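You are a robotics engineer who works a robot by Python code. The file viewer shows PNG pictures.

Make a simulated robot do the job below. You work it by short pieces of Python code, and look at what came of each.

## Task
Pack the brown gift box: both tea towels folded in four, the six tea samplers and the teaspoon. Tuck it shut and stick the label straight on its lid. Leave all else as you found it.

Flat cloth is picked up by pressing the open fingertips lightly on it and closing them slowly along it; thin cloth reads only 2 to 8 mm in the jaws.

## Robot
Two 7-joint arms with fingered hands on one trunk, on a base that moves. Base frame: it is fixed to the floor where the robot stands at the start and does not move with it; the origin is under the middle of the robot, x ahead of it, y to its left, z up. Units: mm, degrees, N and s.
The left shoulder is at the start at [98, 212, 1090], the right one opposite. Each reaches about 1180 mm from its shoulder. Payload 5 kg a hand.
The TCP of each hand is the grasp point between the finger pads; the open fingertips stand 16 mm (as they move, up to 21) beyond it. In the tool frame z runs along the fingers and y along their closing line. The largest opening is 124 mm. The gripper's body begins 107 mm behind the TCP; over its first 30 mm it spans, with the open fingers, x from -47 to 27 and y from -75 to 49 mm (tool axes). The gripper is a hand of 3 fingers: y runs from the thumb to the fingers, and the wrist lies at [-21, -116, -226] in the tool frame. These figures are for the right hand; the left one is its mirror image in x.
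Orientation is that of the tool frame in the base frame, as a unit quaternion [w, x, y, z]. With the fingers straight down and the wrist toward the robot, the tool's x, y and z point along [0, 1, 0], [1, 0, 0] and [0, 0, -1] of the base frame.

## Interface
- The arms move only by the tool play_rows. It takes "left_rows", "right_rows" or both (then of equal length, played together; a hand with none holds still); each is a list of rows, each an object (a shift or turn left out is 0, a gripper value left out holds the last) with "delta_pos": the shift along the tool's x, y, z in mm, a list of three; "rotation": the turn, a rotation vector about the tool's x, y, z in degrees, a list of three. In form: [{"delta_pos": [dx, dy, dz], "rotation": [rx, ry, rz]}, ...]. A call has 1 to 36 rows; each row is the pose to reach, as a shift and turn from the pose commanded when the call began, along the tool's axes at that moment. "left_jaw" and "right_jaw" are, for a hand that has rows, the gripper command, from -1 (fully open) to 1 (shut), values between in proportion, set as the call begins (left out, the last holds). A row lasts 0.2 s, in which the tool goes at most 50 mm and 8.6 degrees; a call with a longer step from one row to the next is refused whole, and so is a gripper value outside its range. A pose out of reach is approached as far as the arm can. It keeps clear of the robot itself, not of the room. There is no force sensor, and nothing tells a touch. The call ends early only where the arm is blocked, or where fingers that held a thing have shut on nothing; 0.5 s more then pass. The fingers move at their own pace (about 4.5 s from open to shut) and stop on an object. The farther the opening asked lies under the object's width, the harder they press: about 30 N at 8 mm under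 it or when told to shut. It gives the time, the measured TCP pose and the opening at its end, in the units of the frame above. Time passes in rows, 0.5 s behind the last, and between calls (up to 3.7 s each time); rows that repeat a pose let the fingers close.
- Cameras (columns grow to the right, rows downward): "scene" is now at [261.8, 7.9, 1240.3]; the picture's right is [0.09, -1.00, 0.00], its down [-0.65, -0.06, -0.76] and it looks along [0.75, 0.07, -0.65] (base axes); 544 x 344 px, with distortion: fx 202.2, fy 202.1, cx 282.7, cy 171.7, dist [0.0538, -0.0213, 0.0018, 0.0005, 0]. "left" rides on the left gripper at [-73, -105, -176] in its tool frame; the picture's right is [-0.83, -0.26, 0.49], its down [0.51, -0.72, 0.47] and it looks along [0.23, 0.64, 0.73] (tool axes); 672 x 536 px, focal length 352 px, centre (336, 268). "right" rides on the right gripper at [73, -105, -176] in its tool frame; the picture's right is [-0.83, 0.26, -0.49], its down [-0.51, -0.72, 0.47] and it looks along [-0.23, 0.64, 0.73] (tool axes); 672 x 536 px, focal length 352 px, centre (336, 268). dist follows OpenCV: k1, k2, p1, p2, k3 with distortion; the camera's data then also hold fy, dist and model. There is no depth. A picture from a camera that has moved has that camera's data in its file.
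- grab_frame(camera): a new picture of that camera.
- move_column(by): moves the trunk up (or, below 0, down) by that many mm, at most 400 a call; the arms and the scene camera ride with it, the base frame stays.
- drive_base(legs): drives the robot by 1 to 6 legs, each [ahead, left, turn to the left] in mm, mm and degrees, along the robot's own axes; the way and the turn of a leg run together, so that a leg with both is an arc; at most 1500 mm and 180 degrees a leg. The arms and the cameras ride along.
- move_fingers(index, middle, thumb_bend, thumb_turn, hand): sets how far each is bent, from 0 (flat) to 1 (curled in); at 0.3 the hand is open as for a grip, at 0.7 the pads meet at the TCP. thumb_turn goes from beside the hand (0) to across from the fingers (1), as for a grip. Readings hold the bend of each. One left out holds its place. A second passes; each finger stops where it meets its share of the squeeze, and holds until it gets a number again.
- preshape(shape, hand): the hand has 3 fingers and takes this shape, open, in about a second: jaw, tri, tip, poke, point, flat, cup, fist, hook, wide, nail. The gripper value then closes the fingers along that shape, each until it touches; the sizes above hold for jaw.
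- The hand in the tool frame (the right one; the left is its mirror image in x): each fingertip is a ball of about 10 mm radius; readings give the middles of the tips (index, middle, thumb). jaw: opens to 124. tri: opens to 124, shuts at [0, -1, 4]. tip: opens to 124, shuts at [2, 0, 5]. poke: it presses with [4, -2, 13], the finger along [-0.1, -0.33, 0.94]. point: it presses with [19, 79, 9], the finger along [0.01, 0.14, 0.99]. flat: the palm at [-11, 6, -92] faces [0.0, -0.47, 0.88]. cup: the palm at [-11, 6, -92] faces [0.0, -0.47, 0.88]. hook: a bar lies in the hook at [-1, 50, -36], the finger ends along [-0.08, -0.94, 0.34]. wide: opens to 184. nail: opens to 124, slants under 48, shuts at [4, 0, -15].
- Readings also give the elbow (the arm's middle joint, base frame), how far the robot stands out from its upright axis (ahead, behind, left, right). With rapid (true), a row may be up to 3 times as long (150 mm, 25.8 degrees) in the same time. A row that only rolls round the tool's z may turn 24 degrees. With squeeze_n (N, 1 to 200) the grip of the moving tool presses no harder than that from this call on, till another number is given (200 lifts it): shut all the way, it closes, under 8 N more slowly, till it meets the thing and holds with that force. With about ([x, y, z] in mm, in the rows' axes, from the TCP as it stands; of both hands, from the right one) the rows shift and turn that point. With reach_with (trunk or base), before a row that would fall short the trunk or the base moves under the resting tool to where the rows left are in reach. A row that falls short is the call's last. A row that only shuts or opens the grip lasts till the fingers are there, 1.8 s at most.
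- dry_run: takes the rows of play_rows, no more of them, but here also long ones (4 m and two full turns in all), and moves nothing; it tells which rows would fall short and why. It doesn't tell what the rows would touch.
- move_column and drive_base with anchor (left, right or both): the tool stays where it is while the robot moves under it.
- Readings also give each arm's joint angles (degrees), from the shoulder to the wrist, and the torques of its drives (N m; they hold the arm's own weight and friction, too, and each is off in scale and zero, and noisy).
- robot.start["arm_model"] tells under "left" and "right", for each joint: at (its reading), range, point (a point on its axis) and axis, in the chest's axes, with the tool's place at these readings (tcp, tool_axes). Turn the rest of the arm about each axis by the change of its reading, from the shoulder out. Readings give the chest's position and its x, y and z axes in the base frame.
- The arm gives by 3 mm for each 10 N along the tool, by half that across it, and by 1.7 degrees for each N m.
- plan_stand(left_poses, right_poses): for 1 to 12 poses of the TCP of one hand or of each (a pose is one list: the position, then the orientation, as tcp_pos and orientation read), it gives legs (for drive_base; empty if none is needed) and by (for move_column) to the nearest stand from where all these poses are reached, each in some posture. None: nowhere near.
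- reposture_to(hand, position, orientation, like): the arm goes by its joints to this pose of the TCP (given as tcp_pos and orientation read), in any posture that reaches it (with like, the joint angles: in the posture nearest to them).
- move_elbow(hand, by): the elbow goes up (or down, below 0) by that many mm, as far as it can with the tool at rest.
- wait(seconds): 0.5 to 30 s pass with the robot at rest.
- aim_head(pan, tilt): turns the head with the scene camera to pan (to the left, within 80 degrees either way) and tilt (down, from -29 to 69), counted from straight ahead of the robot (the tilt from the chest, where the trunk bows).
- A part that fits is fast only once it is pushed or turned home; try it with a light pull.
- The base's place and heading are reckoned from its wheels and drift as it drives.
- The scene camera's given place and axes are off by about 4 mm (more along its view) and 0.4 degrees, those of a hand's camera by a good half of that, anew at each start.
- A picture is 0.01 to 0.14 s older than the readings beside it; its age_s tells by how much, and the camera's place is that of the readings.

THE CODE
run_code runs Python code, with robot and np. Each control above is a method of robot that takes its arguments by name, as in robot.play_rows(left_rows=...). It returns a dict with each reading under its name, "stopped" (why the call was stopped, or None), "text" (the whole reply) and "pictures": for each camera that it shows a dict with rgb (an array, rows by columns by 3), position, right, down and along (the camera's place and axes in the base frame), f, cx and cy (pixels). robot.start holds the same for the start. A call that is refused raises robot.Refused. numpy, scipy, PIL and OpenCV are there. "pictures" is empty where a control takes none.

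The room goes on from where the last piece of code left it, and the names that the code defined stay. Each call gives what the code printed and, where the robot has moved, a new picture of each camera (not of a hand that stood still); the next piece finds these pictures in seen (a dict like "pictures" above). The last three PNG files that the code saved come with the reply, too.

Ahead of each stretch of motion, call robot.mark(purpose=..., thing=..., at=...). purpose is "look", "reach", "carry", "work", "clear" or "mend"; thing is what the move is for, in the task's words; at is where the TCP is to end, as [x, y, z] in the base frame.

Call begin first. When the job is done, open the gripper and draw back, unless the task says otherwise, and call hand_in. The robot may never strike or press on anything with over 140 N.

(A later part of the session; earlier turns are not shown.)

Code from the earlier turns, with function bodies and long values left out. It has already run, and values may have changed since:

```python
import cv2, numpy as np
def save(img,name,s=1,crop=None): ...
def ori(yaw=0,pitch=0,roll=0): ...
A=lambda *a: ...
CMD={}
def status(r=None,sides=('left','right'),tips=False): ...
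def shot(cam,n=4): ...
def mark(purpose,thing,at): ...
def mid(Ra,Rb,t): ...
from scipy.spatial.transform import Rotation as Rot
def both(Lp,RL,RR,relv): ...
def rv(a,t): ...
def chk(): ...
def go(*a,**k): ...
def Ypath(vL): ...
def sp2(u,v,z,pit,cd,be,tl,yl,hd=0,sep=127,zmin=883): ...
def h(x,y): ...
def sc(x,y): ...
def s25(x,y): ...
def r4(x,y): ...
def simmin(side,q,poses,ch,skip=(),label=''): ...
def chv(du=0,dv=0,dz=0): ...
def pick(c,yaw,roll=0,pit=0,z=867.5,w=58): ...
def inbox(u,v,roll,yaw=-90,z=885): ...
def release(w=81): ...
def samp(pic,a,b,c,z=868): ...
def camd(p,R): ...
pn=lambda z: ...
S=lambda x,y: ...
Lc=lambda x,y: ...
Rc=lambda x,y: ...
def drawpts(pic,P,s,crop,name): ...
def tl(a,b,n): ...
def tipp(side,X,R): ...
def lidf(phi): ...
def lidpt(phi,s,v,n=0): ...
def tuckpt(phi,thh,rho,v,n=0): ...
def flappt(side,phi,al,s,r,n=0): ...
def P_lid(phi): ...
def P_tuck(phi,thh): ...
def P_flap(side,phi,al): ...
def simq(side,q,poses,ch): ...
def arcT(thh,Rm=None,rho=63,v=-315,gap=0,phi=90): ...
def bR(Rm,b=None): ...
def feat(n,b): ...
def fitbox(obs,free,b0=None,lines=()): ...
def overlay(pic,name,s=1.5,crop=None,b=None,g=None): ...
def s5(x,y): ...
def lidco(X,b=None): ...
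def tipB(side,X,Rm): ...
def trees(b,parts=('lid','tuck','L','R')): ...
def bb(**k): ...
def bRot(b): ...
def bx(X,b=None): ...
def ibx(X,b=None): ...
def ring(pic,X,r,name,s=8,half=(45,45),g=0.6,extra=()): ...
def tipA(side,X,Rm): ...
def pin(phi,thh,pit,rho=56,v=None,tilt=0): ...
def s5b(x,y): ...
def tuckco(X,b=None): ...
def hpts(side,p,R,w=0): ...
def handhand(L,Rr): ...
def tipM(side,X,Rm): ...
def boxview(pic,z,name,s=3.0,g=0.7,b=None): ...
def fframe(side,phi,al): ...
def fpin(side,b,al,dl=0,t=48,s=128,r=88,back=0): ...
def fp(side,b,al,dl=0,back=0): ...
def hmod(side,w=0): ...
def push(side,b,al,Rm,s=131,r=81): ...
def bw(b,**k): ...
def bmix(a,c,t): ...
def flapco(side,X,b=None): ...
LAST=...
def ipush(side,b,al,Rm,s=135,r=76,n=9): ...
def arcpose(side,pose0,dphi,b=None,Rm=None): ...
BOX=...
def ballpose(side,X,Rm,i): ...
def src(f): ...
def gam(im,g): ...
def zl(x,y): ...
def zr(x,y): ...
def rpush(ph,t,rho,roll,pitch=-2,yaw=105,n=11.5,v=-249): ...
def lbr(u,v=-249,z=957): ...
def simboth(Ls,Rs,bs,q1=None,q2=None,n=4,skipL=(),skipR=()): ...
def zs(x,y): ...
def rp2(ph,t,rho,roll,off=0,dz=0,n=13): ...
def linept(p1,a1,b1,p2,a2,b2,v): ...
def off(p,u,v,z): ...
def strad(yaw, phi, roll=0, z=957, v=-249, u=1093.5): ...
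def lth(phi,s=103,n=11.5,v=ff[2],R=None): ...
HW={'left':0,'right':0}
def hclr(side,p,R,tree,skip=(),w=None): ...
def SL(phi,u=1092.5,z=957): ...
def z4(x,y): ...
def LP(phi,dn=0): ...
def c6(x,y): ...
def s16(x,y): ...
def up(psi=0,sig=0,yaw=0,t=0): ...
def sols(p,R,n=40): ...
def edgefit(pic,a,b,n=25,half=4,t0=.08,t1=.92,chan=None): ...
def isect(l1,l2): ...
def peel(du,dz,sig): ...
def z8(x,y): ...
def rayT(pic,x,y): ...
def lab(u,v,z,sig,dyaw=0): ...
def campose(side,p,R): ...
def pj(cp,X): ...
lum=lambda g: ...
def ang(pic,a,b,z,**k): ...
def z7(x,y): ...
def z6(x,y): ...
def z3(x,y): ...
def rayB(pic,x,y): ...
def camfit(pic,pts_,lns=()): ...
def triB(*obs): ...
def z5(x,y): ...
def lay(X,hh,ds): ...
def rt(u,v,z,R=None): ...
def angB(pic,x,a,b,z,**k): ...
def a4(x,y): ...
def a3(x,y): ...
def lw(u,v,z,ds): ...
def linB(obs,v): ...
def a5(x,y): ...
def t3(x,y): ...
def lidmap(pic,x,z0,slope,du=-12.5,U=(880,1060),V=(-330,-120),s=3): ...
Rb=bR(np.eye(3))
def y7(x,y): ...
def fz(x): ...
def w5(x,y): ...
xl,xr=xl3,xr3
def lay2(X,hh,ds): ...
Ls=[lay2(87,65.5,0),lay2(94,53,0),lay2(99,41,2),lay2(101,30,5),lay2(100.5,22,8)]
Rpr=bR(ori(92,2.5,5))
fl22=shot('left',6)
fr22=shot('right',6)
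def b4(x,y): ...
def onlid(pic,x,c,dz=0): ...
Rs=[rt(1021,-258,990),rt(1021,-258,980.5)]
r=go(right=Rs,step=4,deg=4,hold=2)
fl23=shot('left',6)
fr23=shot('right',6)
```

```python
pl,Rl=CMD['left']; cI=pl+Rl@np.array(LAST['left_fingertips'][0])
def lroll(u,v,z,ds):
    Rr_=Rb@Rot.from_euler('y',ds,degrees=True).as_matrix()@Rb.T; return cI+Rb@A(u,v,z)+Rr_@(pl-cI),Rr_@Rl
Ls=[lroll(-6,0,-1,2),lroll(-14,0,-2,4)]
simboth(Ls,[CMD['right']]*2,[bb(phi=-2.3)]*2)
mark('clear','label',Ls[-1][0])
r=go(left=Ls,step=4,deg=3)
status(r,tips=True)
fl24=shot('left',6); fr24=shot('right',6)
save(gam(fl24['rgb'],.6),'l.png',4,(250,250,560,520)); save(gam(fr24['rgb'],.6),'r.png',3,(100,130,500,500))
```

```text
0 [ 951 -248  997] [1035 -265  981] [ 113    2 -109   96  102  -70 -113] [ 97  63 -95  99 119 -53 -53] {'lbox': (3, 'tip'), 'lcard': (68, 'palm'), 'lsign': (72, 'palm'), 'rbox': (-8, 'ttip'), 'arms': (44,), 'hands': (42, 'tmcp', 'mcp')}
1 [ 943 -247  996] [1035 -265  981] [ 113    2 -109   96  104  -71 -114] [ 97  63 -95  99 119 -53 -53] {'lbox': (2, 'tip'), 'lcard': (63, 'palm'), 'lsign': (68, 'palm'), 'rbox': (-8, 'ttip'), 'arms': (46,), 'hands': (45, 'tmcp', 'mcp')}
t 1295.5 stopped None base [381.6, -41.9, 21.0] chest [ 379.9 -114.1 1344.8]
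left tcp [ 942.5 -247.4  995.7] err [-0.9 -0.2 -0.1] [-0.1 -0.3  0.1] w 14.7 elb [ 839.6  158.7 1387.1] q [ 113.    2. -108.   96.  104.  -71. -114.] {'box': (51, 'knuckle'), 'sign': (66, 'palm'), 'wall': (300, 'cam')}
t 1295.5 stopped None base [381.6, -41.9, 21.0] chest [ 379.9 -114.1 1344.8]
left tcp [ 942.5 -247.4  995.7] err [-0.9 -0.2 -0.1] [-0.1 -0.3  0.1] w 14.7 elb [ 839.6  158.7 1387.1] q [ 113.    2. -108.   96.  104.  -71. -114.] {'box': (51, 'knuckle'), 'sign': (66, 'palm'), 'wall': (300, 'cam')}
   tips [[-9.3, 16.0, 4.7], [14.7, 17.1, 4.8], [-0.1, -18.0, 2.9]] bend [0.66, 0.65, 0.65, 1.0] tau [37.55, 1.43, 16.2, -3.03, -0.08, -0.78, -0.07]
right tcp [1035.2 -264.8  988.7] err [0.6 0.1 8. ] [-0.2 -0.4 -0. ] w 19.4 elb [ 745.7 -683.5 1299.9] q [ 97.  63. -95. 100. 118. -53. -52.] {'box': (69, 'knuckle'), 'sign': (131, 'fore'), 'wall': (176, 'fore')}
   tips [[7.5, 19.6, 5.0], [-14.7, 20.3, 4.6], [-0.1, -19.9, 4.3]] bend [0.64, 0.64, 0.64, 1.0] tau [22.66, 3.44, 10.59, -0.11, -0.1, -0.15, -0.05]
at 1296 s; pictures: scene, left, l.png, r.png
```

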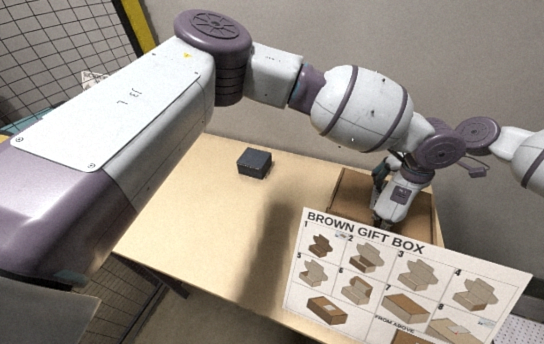

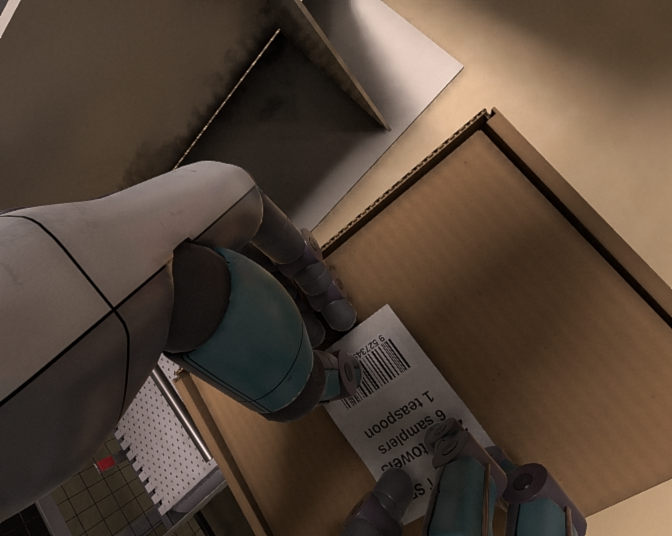

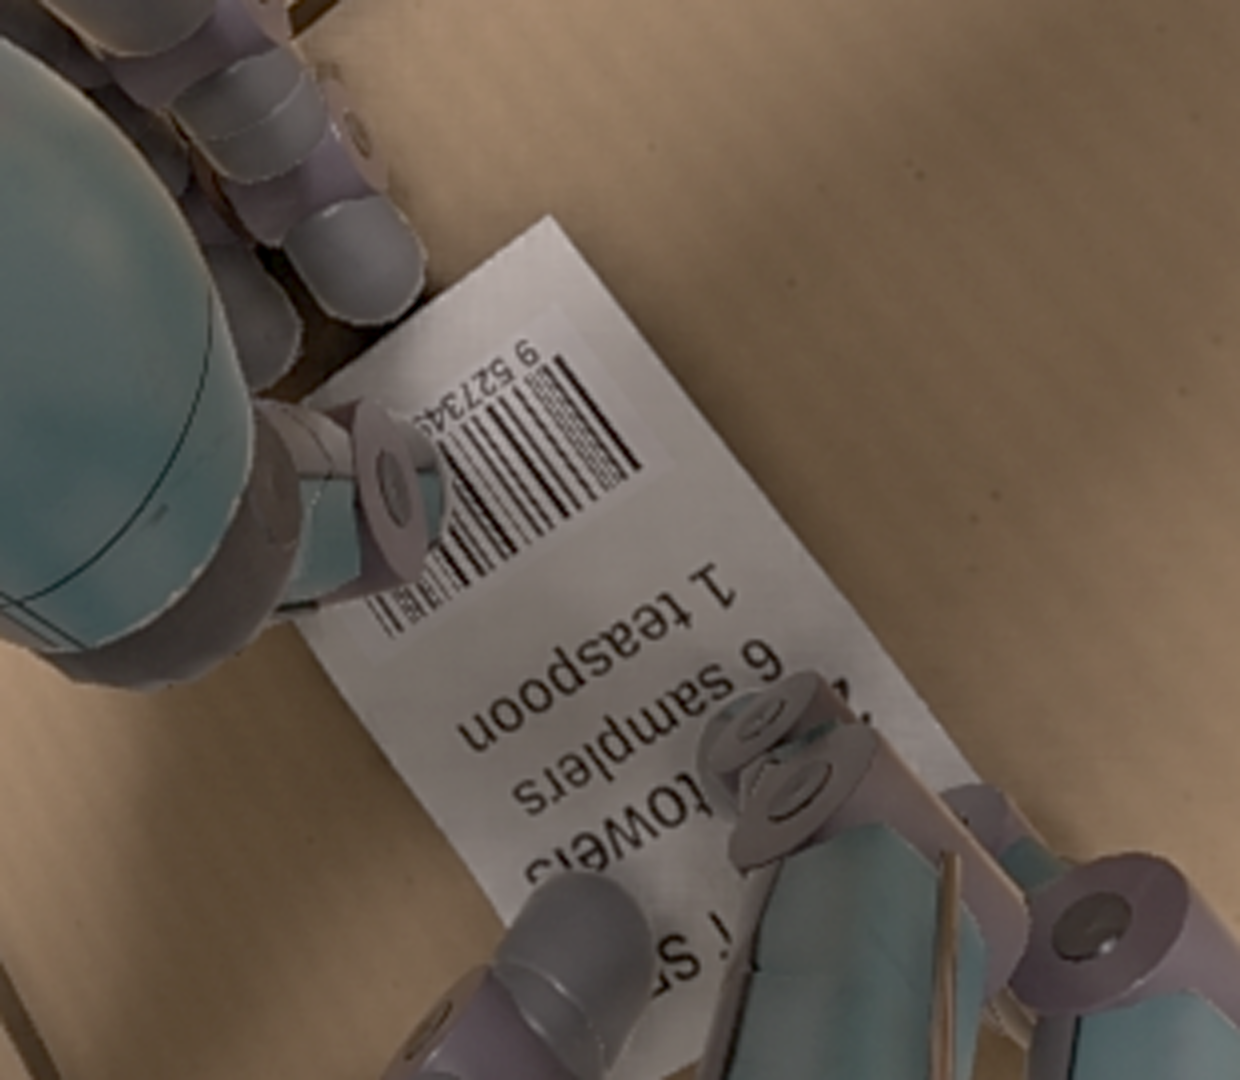

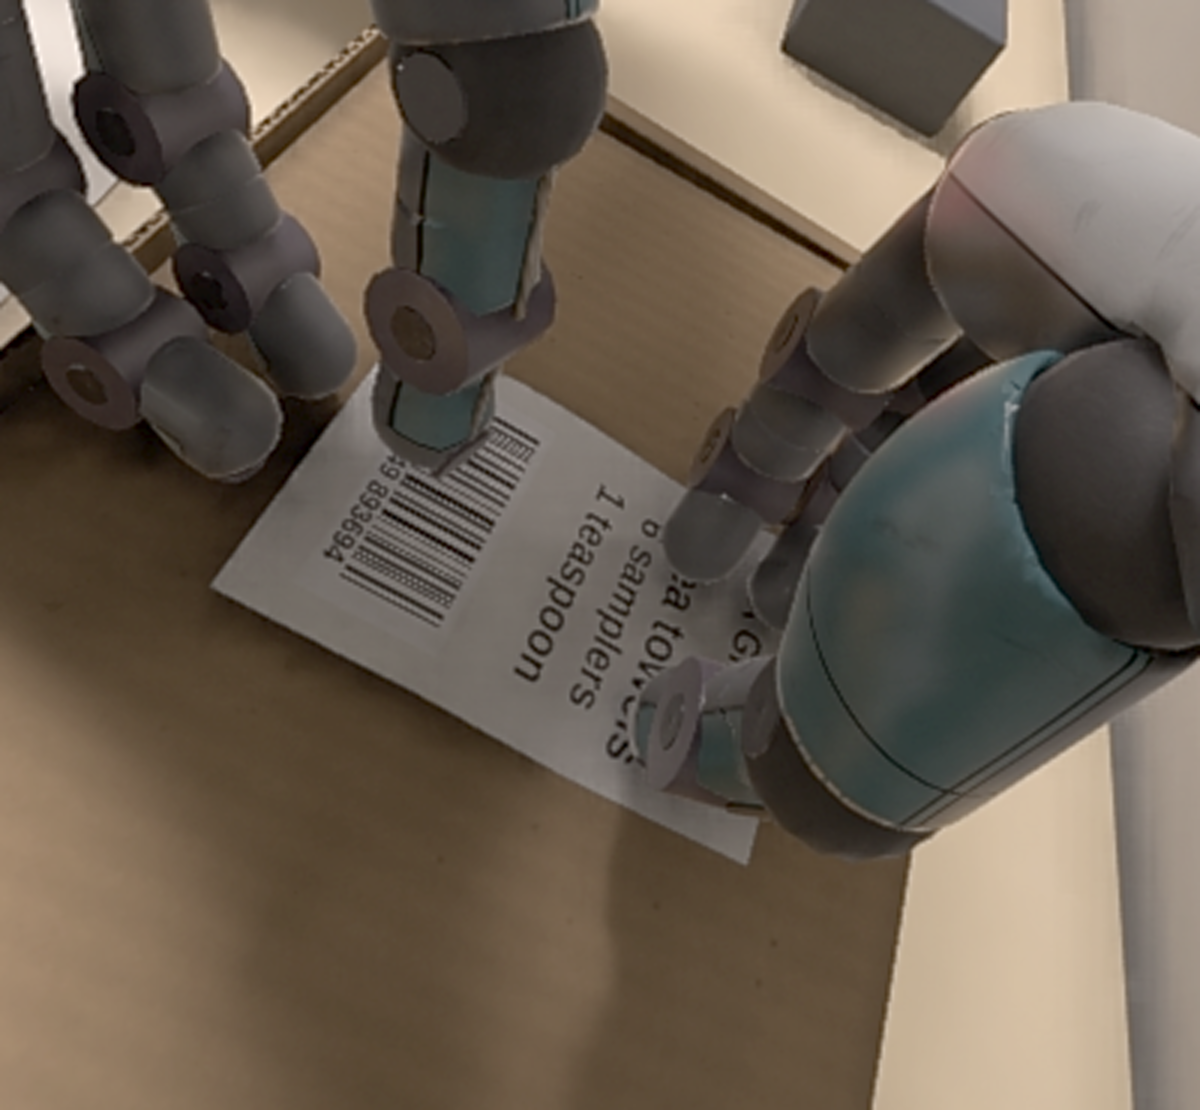

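```python
print('L left',angB(fl24,xl,b4(551,215),b4(965,765),973,half=3)); print('L wall',angB(fl24,xl,(495,107),(670,297),974,half=3))
print('R right',angB(fr24,xr,a3(212,586),a3(748,864),973,half=3)); print('R near',angB(fr24,xr,a3(212,586),a3(372,372),973,half=3))
pl,Rl=CMD['left']
def lw(u,v,z,ds): return pl+Rb@A(u,v,z),Rb@Rot.from_euler('y',ds,degrees=True).as_matrix()@Rb.T@Rl
p0,Rr0=CMD['right']
Ls=[lw(-4,15,28,0),lw(0,75,62,-3),lw(12,140,85,-8),lw(20,180,95,-12),lw(22,190,98,-13)]
Rs=[rt(1021,-258,984),rt(1020,-258,996),rt(1000,-258,1001),rt(983,-258,993),rt(982,-258,981.5)]
simboth(Ls,Rs,[bb(phi=-2.3)]*5); go(left=Ls,right=Rs,dry=True);
```

```text
L left (1.55, array([ 938.2, -222.6,  970. ]), array([1020.9, -220.3,  972.3]))
L wall (-0.87, array([ 888. , -100.1,  974. ]), array([ 992.6, -101.6,  974. ]))
R right (-1.75, array([ 939. , -290.4,  970. ]), array([1036.1, -293.4,  972.7]))
R near (0.27, array([ 929.9, -286. ,  969.8]), array([ 929.7, -235.2,  969.8]))
0 [ 941 -232 1024] [1035 -265  984] [ 115    4 -107   98  105  -73 -114] [ 97  63 -95  99 119 -53 -53] {'lbox': (9, 'tip'), 'lcard': (57, 'palm'), 'lsign': (60, 'knuckle'), 'rbox': (-7, 'mtip'), 'arms': (51,), 'hands': (48, 'tmcp', 'mcp')}
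1 [ 951 -173 1058] [1034 -265  996] [ 118   12 -107  104  104  -73 -115] [ 98  63 -95 100 119 -54 -52] {'lbox': (38, 'tip'), 'lcard': (59, 'palm'), 'lsign': (60, 'knuckle'), 'rbox': (-3, 'mtip'), 'arms': (68,), 'hands': (51, 'tmcp', 'mcp')}
2 [ 970 -109 1081] [1014 -263 1001] [ 121   19 -108  109  100  -72 -117] [ 98  65 -95 104 117 -53 -50] {'lbox': (69, 'tip'), 'lcard': (66, 'mmcp'), 'lsign': (66, 'knuckle'), 'rbox': (6, 'mtip'), 'hands': (71, 'tip_', 'mcp')}
3 [ 982  -70 1091] [ 997 -261  993] [ 122   24 -109  112   96  -70 -118] [ 98  66 -96 106 116 -51 -49] {'rbox': (4, 'mtip')}
4 [ 985  -60 1094] [ 996 -261  982] [ 122   25 -109  113   95  -70 -118] [ 97  66 -96 106 116 -51 -49] {'rbox': (-7, 'mtip')}
7 rows: every row is in reach
at 1296 s; pictures: scene
```

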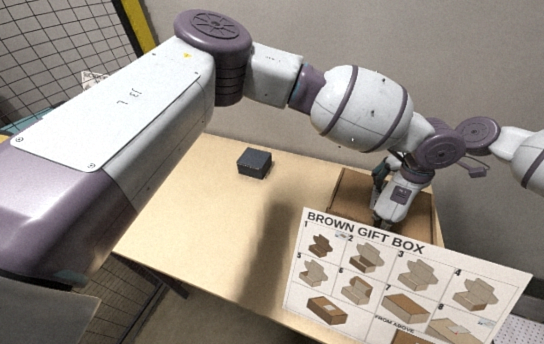

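```python
mark('work','label',Rs[-1][0])
r=go(left=Ls[:4],right=Rs[:4],step=22,deg=5,quiet=True)
r=go(right=[Rs[4]],step=5,hold=2); 
fl25=shot('left',4); fr25=shot('right',4)
Rs2=[rt(982,-258,995),rt(963,-258,1000),rt(945,-258,992),rt(944.5,-258,986),rt(944.5,-258,980.5)]
mark('work','label',Rs2[-1][0])
r=go(right=Rs2,step=9,hold=2); status(r,tips=True)
fl26=shot('left',6); fr26=shot('right',6)
save(gam(fl25['rgb'],.6),'l0.png',1.5); save(gam(fl26['rgb'],.6),'l.png',1.5); save(gam(fr26['rgb'],.6),'r.png',3,(150,170,550,536))
```

```text
t 1300.1 stopped None base [381.7, -41.9, 21.0] chest [ 380.7 -114.2 1344.5]
right tcp [ 996.4 -260.3  987.1] err [0.6 0.6 5.4] [ 0.1 -0.4  0.1] w 20.3 elb [ 727.1 -698.9 1302.9] q [ 98.  66. -97. 106. 116. -51. -49.] {'box': (67, 'knuckle'), 'sign': (112, 'fore'), 'wall': (215, 'fore')}
t 1302.8 stopped None base [381.6, -41.8, 21.1] chest [ 379.9 -113.9 1345.2]
right tcp [ 958.8 -257.3  986. ] err [ 0.4 -0.3  5.3] [-0.  -0.5 -0. ] w 19.0 elb [ 709.6 -712.  1307. ] q [ 98.  68. -98. 112. 113. -48. -46.] {'box': (65, 'knuckle'), 'sign': (87, 'cam'), 'wall': (253, 'fore')}
t 1302.8 stopped None base [381.6, -41.8, 21.1] chest [ 379.9 -113.9 1345.2]
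left tcp [ 980.4  -69.2 1090.8] err [-1.5  0.9  0. ] [-0.1 -0.1 -0.1] w 14.7 elb [ 768.2  330.6 1458. ] q [ 122.   24. -109.  112.   96.  -70. -118.] {'sign': (85, 'knuckle'), 'box': (135, 'knuckle'), 'wall': (304, 'thumb')}
   tips [[-9.3, 16.0, 4.7], [14.7, 17.1, 4.8], [-0.1, -18.0, 2.9]] bend [0.66, 0.65, 0.65, 1.0] tau [36.47, 0.82, 15.87, -3.54, -0.52, -0.62, -0.09]
right tcp [ 958.8 -257.3  986. ] err [ 0.4 -0.3  5.3] [-0.  -0.5 -0. ] w 19.0 elb [ 709.6 -712.  1307. ] q [ 98.  68. -98. 112. 113. -48. -46.] {'box': (65, 'knuckle'), 'sign': (87, 'cam'), 'wall': (253, 'fore')}
   tips [[7.5, 19.6, 5.0], [-15.3, 18.9, 5.7], [-0.3, -21.4, 4.7]] bend [0.64, 0.64, 0.64, 1.0] tau [20.82, 3.74, 11.82, 0.39, 0.06, -0.41, 0.07]
at 1303 s; pictures: scene, right, left, l0.png, l.png, r.png
```

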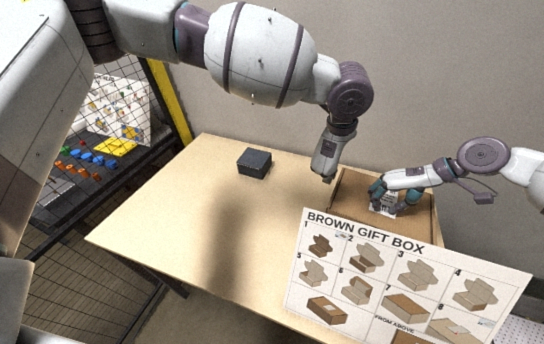

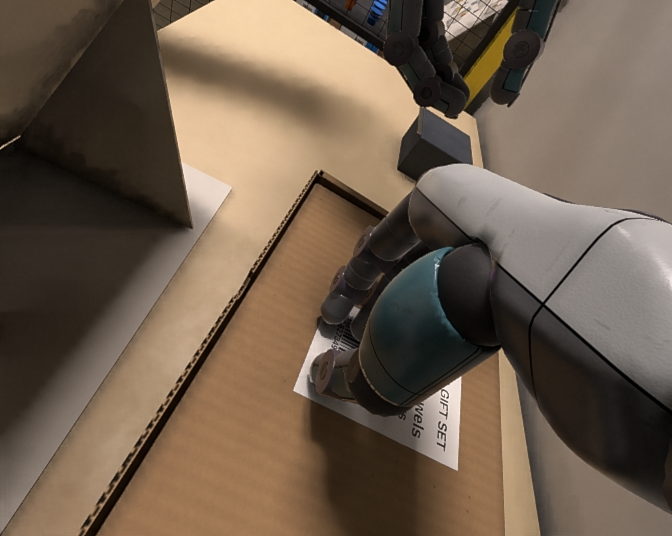

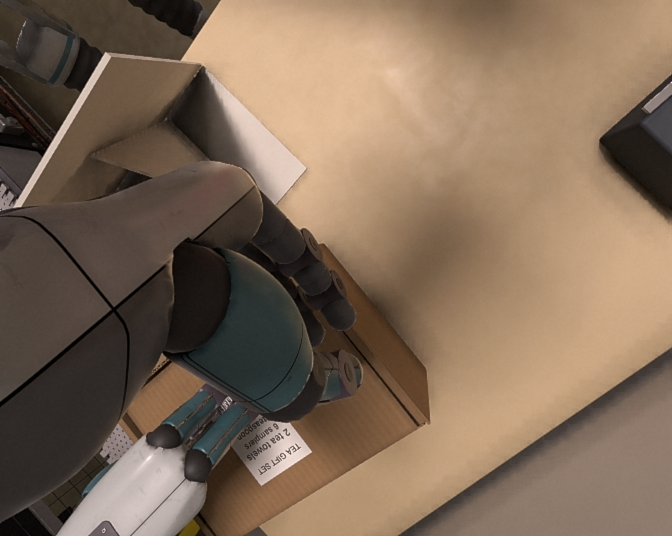

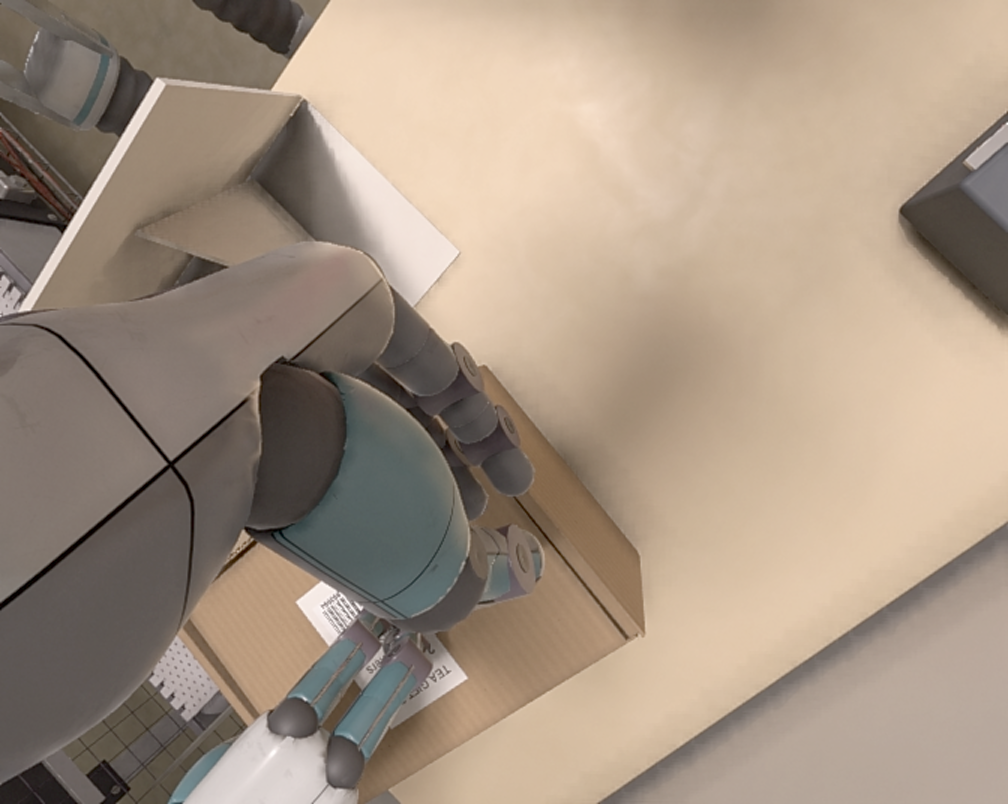

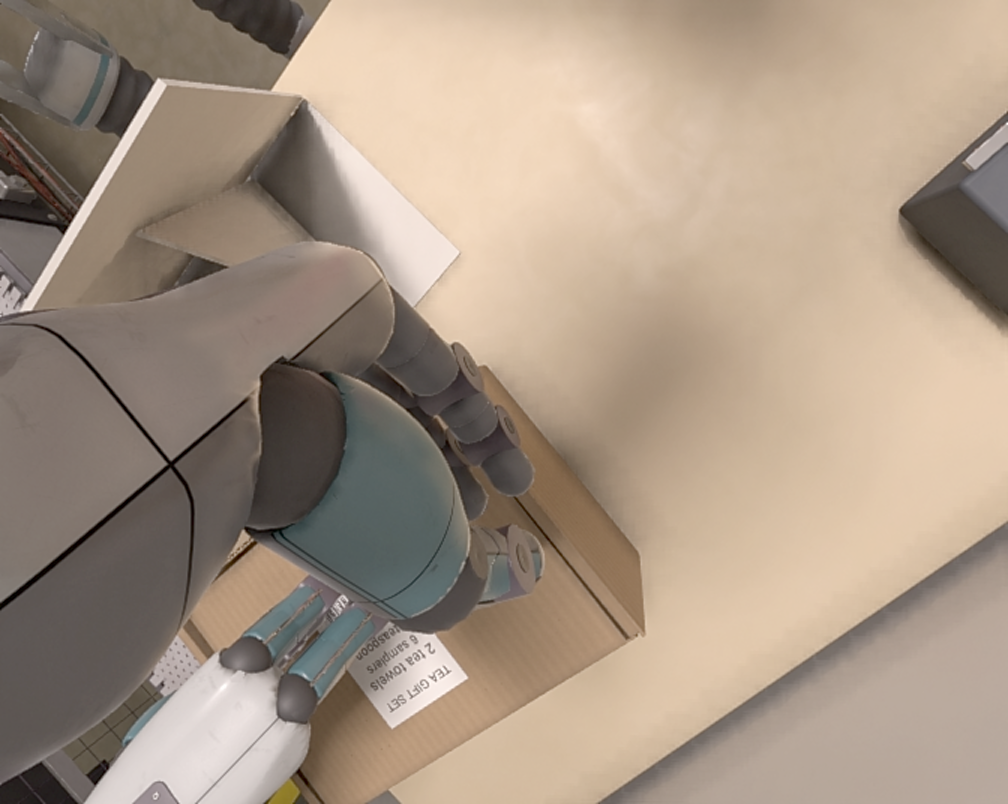

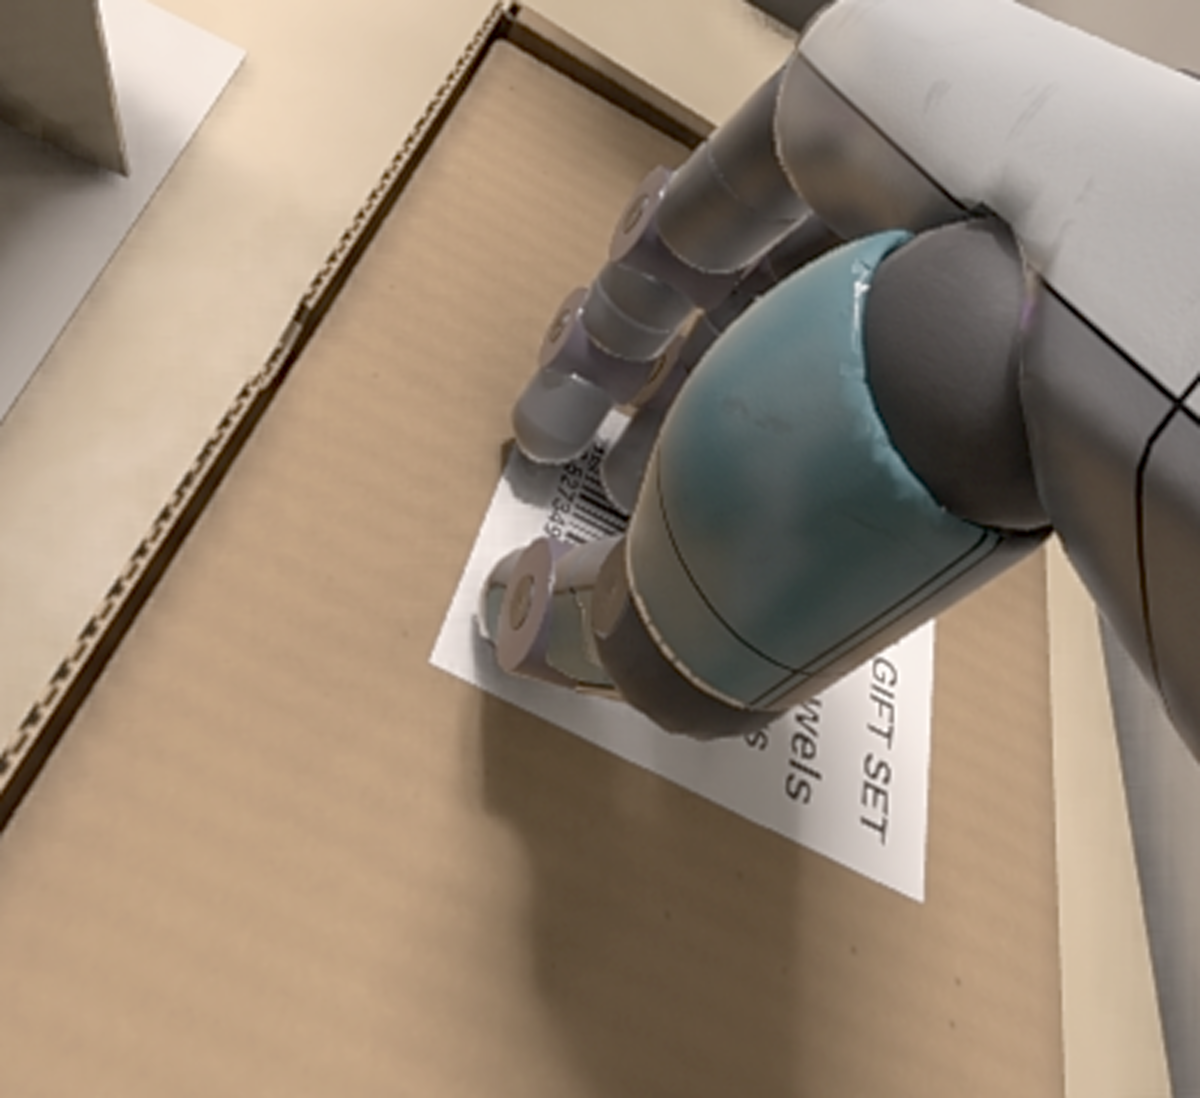

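```python
Rv=bR(ori(94,5,2))
Rs=[rt(944.5,-258,998),rt(975,-285,1025,mid(Rpr,Rv,.4)),rt(1050,-340,1045,Rv)]
mark('clear','label',Rs[-1][0])
r=go(right=Rs,step=24,deg=5)
fs27=shot('scene',8); fl27=shot('left',6); fr27=shot('right',8)
save(gam(fl27['rgb'],.6),'l.png',6,(180,360,380,520)); save(gam(fr27['rgb'],.6),'r.png',5,(130,150,370,360)); save(gam(fs27['rgb'],.8),'s.png',8,(320,150,470,250))
```

```text
t 1304.8 stopped None base [381.6, -41.9, 21.1] chest [ 381.8 -114.4 1344.6]
right tcp [1055.1 -349.4 1044.9] err [ 0.1  0.  -0.3] [0.1 0.2 0.1] w 22.1 elb [ 705.5 -715.  1315. ] q [ 99.  69. -91.  96. 126. -61. -64.] {'box': (125, 'knuckle'), 'wall': (161, 'fore'), 'sign': (176, 'fore')}
at 1305 s; pictures: scene, right, l.png, r.png, s.png
```

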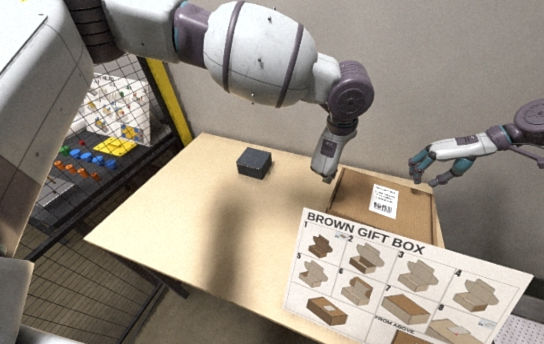

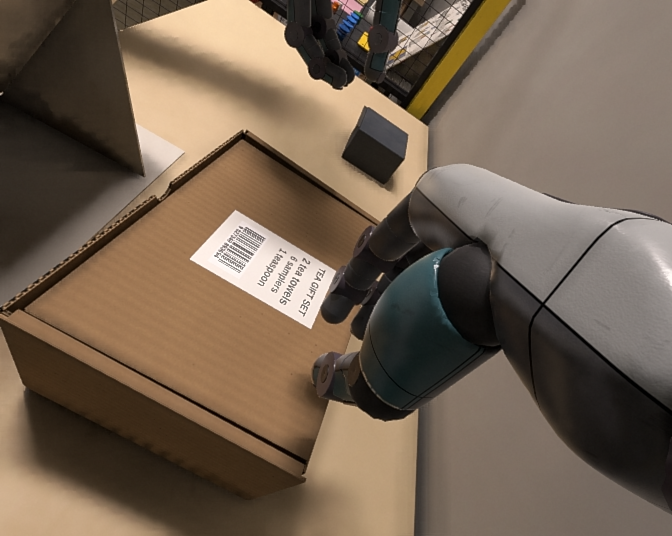

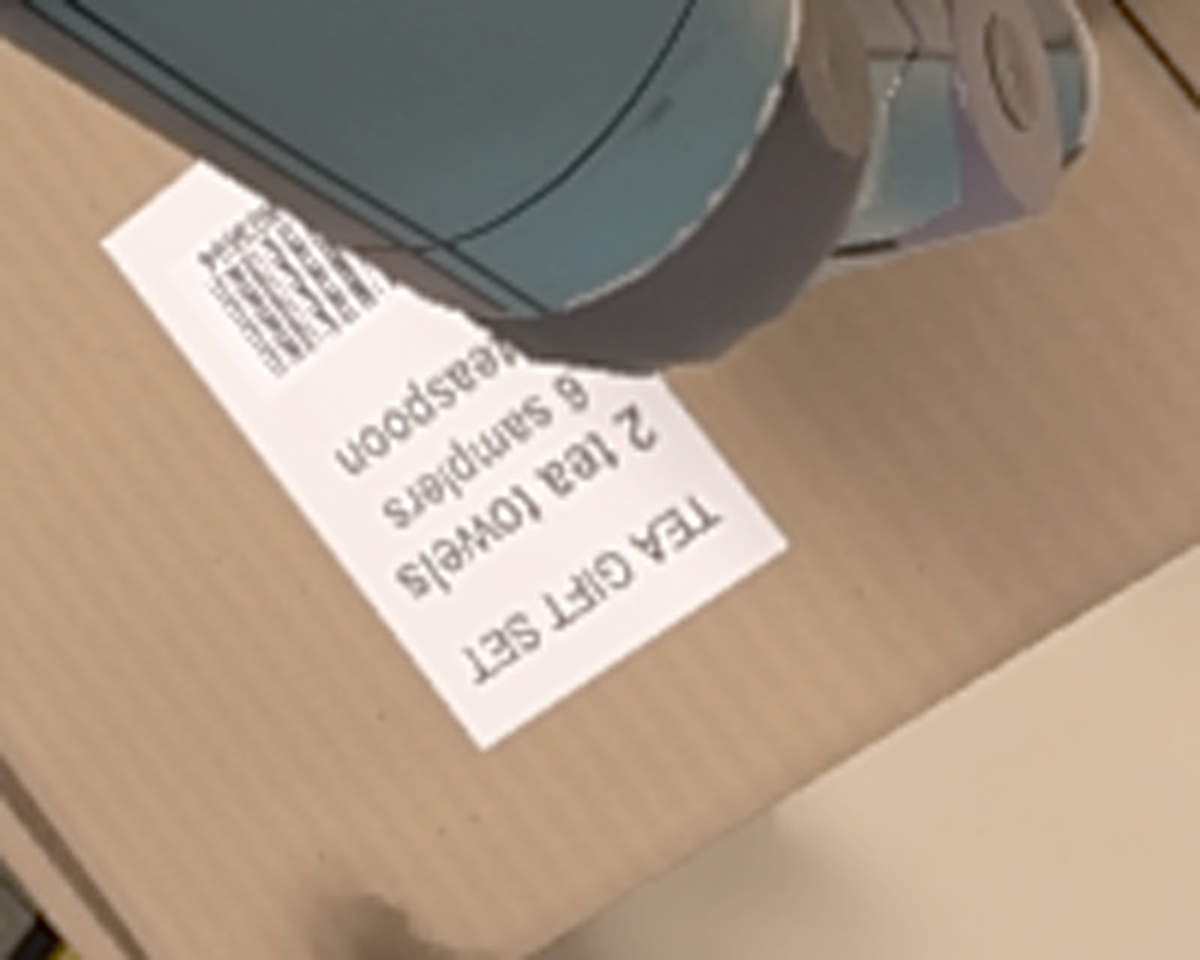

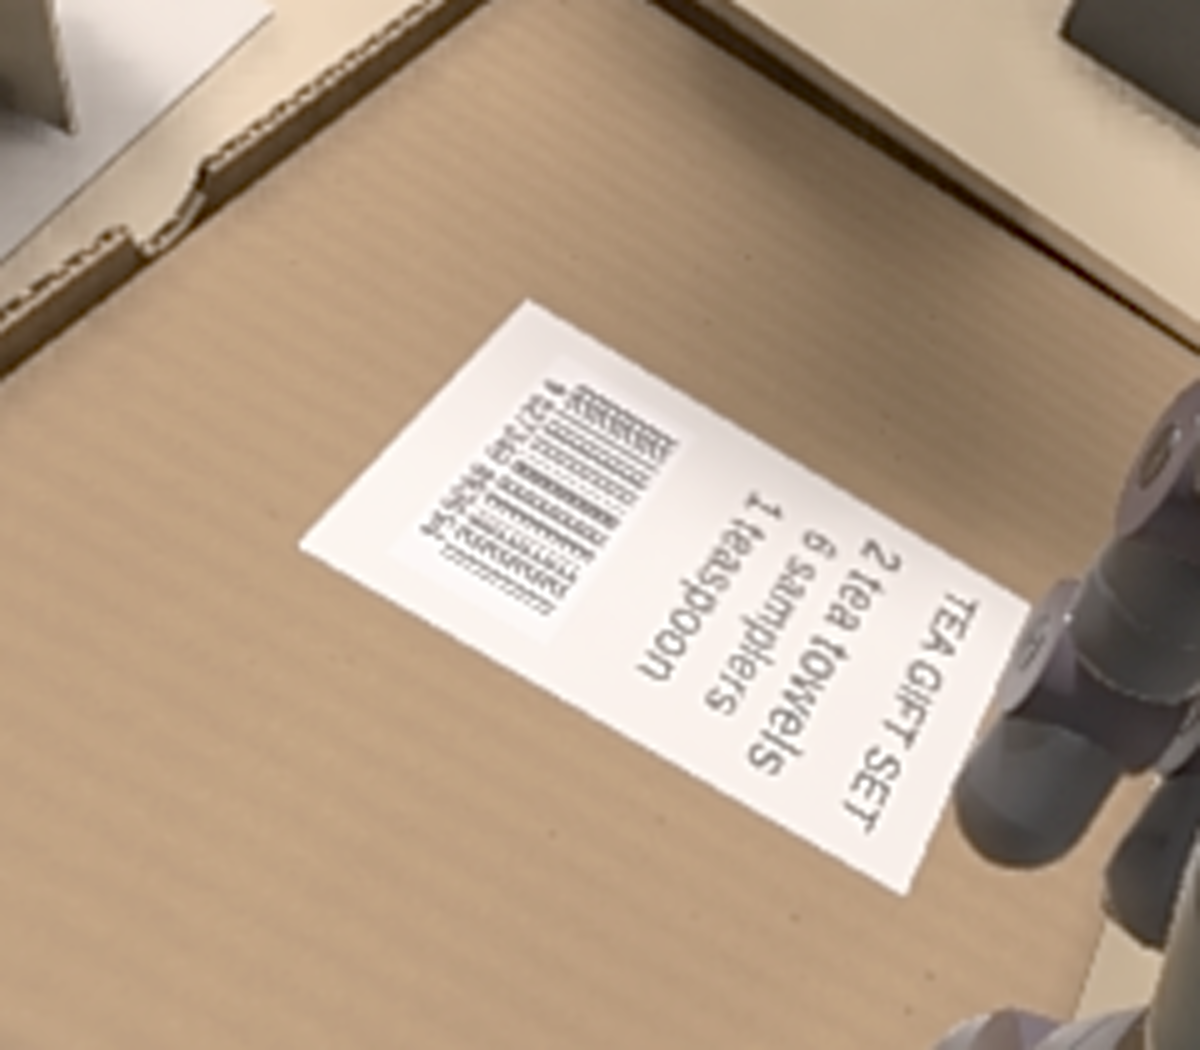

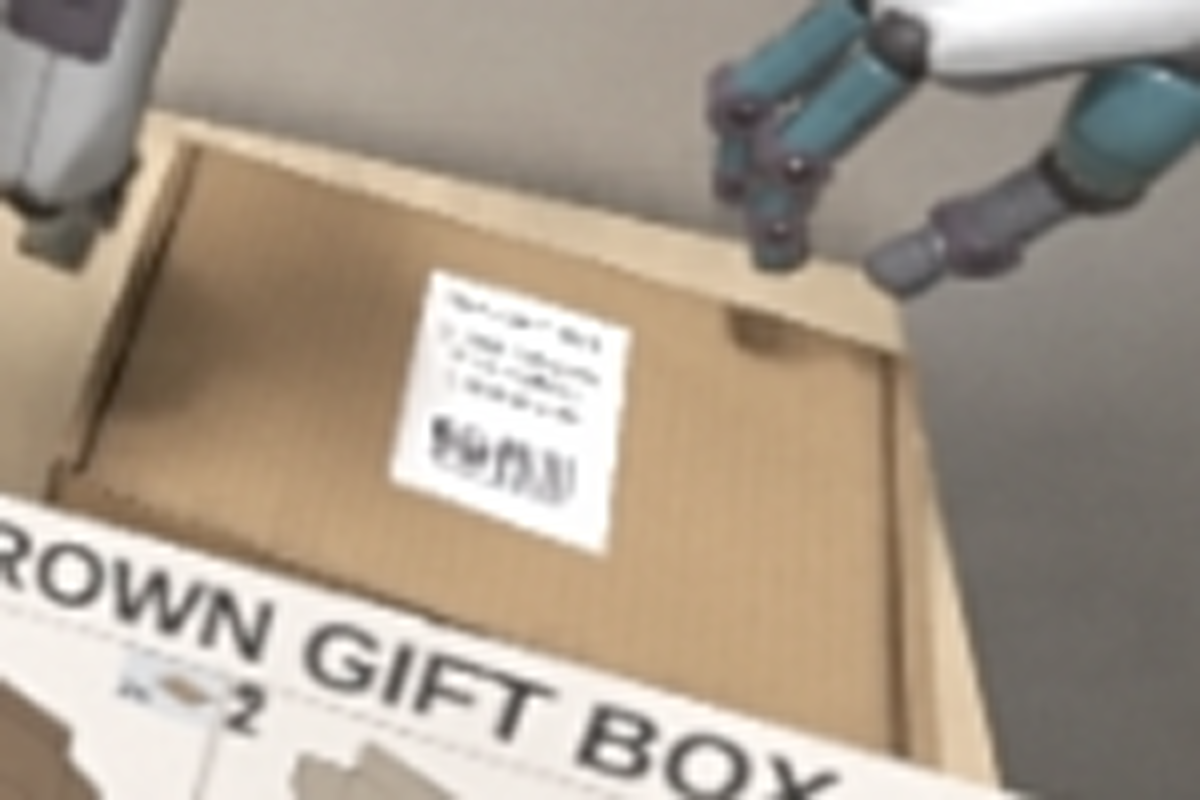

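```python
def r5(x,y): return (130+x/5-.5,150+y/5-.5)
def l6(x,y): return (180+x/6-.5,360+y/6-.5)
print('label right',angB(fr27,xr,r5(299,545),r5(907,895),973,half=3)); print('label left',angB(fr27,xr,r5(527,297),r5(1020,602),973,half=3)); print('label near',angB(fr27,xr,r5(299,545),r5(527,297),973,half=3))
print('lid front',angB(fr27,xr,(27,308),(243,140),973,half=1.5,chan=lum)); print('right wall',angB(fr27,xr,(2,319),(303,480),974,half=2)); print('hinge',angB(fr27,xr,(306,462),(326,402),974,half=3))
print('L far',angB(fl27,xl,l6(484,751),l6(789,545),973,half=3),'L hinge',angB(fl27,xl,l6(1195,548),l6(545,945),974,half=3))
for n,a,c in (('FR',(484,751),(907,895)),('NR',(99,242),(299,545)),('speck1',(441,831),(796,917)),('speck2',(382,716),(724,915)),('speck3',(475,817),(930,976)),('speck4',(473,817),(796,917))):
    print(n,triB((fl27,xl,l6(*a)),(fr27,xr,r5(*c))))
mR=lidmap(fr27,xr,974,.028,du=0,U=(860,1100),V=(-410,-90),s=3.5); save(gam(mR,.6),'m.png',1)
print('box centre shift',bx(A(979,-248.5,912))-A(979,-248.5,912),BOX['yaw'])
```

```text
label right (0.43, array([ 939.7, -292.9,  970. ]), array([1036.1, -292.2,  972.7]))
label left (0.54, array([ 938.8, -215.9,  970. ]), array([1033.6, -215. ,  972.6]))
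label near (0.16, array([ 930.5, -287.3,  969.8]), array([ 930.4, -222.9,  969.8]))
lid front (-0.27, array([ 880. , -371.7,  968.4]), array([ 881.1, -149. ,  968.4]))
right wall (-0.3, array([ 893.4, -397. ,  974. ]), array([1062.9, -397.9,  974. ]))
hinge (-0.34, array([1080.8, -384.1,  974. ]), array([1081. , -346.9,  974. ]))
L far (0.32, array([1044. , -288.1,  972.9]), array([1043.6, -224.7,  972.9])) L hinge (-0.04, array([1079.3, -169.9,  974. ]), array([1079.2, -284.5,  974. ]))
FR (array([1044.5, -293.1,  974.6]), [np.float64(0.9), np.float64(0.9)])
NR (array([ 930.4, -293.7,  971.2]), [np.float64(0.8), np.float64(0.8)])
speck1 (array([1039.5, -306.9,  977.7]), [np.float64(10.0), np.float64(10.0)])
speck2 (array([1024.9, -310.1,  969.8]), [np.float64(4.8), np.float64(4.8)])
speck3 (array([1053.8, -304.1,  973.9]), [np.float64(0.9), np.float64(0.9)])
speck4 (array([1041.2, -303.7,  973.4]), [np.float64(11.0), np.float64(11.0)])
box centre shift [16.   0.4  0. ] -5.9
at 1305 s; pictures: m.png
```

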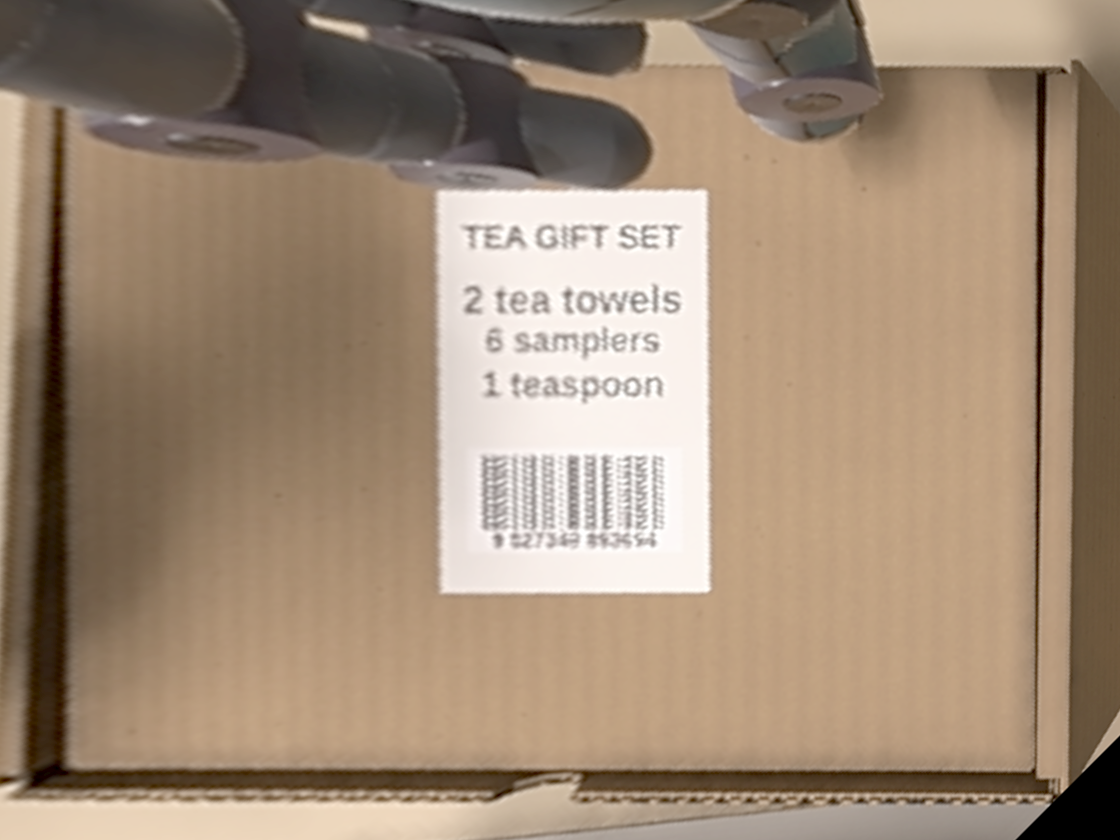

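```python
pl,Rl=CMD['left']; p0,Rr0=CMD['right']
Ls=[(pl+A(0,70,25),Rl),(pl+A(-30,160,50),Rl),(pl+A(-75,215,62),Rl)]
Rs=[(p0+A(-12,-35,50),Rr0),(p0+A(-40,-75,105),Rr0),(p0+A(-75,-105,140),Rr0)]
HW.update(left=124,right=124); simboth(Ls,Rs,[bb(phi=-2.3)]*3); go(left=Ls,right=Rs,dry=True);
print([ (np.round(p),) for p,_ in (Ls[-1],Rs[-1])])
```

```text
0 [ 982    0 1116] [1043 -384 1095] [ 125   32 -110  114   98  -72 -124] [102  73 -89  97 126 -67 -63] {'lbox': (69, 'mtip'), 'rbox': (67, 'ttip')}
1 [ 952   90 1141] [1015 -424 1150] [ 128   44 -110  120   99  -74 -131] [106  78 -87  99 128 -73 -62] {}
2 [ 907  145 1153] [ 980 -454 1185] [ 131   53 -111  126   99  -77 -134] [108  83 -86 102 129 -77 -61] {}
8 rows: every row is in reach
[(array([ 907.,  145., 1153.]),), (array([ 980., -454., 1185.]),)]
at 1305 s; pictures: scene
```

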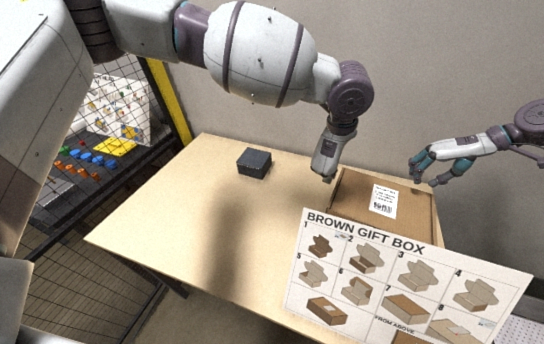

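```python
mark('clear','gift box',Rs[-1][0])
r=go(left=Ls,right=Rs,wl=124,wr=124,step=26,deg=5)
fs28=shot('scene',10); fl28=shot('left',4); fr28=shot('right',6)
save(fs28['rgb'],'s.png',2.2); save(gam(fr28['rgb'],.6),'r.png',1.5); save(gam(fl28['rgb'],.6),'l.png',1.5)
```

```text
t 1307.5 stopped None base [381.6, -41.8, 21.1] chest [ 381.7 -114.5 1344.2]
left tcp [ 906.3  145.2 1153. ] err [-0.5  0.4  0.2] [-0.2 -0.  -0.2] w 122.1 elb [ 588.7  505.7 1458.1] q [ 131.   54. -111.  126.   99.  -77. -134.] {'fence': (135, 'elbow'), 'sign': (195, 'knuckle'), 'disp': (305, 'knuckle')}
right tcp [ 979.7 -453.9 1184.7] err [-0.3  0.5 -0.5] [ 0.2 -0.  -0. ] w 117.4 elb [ 602.6 -769.5 1345. ] q [108.  83. -85. 102. 129. -77. -61.] {'sign': (219, 'knuckle'), 'wall': (238, 'fore'), 'box': (268, 'knuckle')}
at 1310 s; pictures: scene, right, left, s.png, r.png, l.png
```

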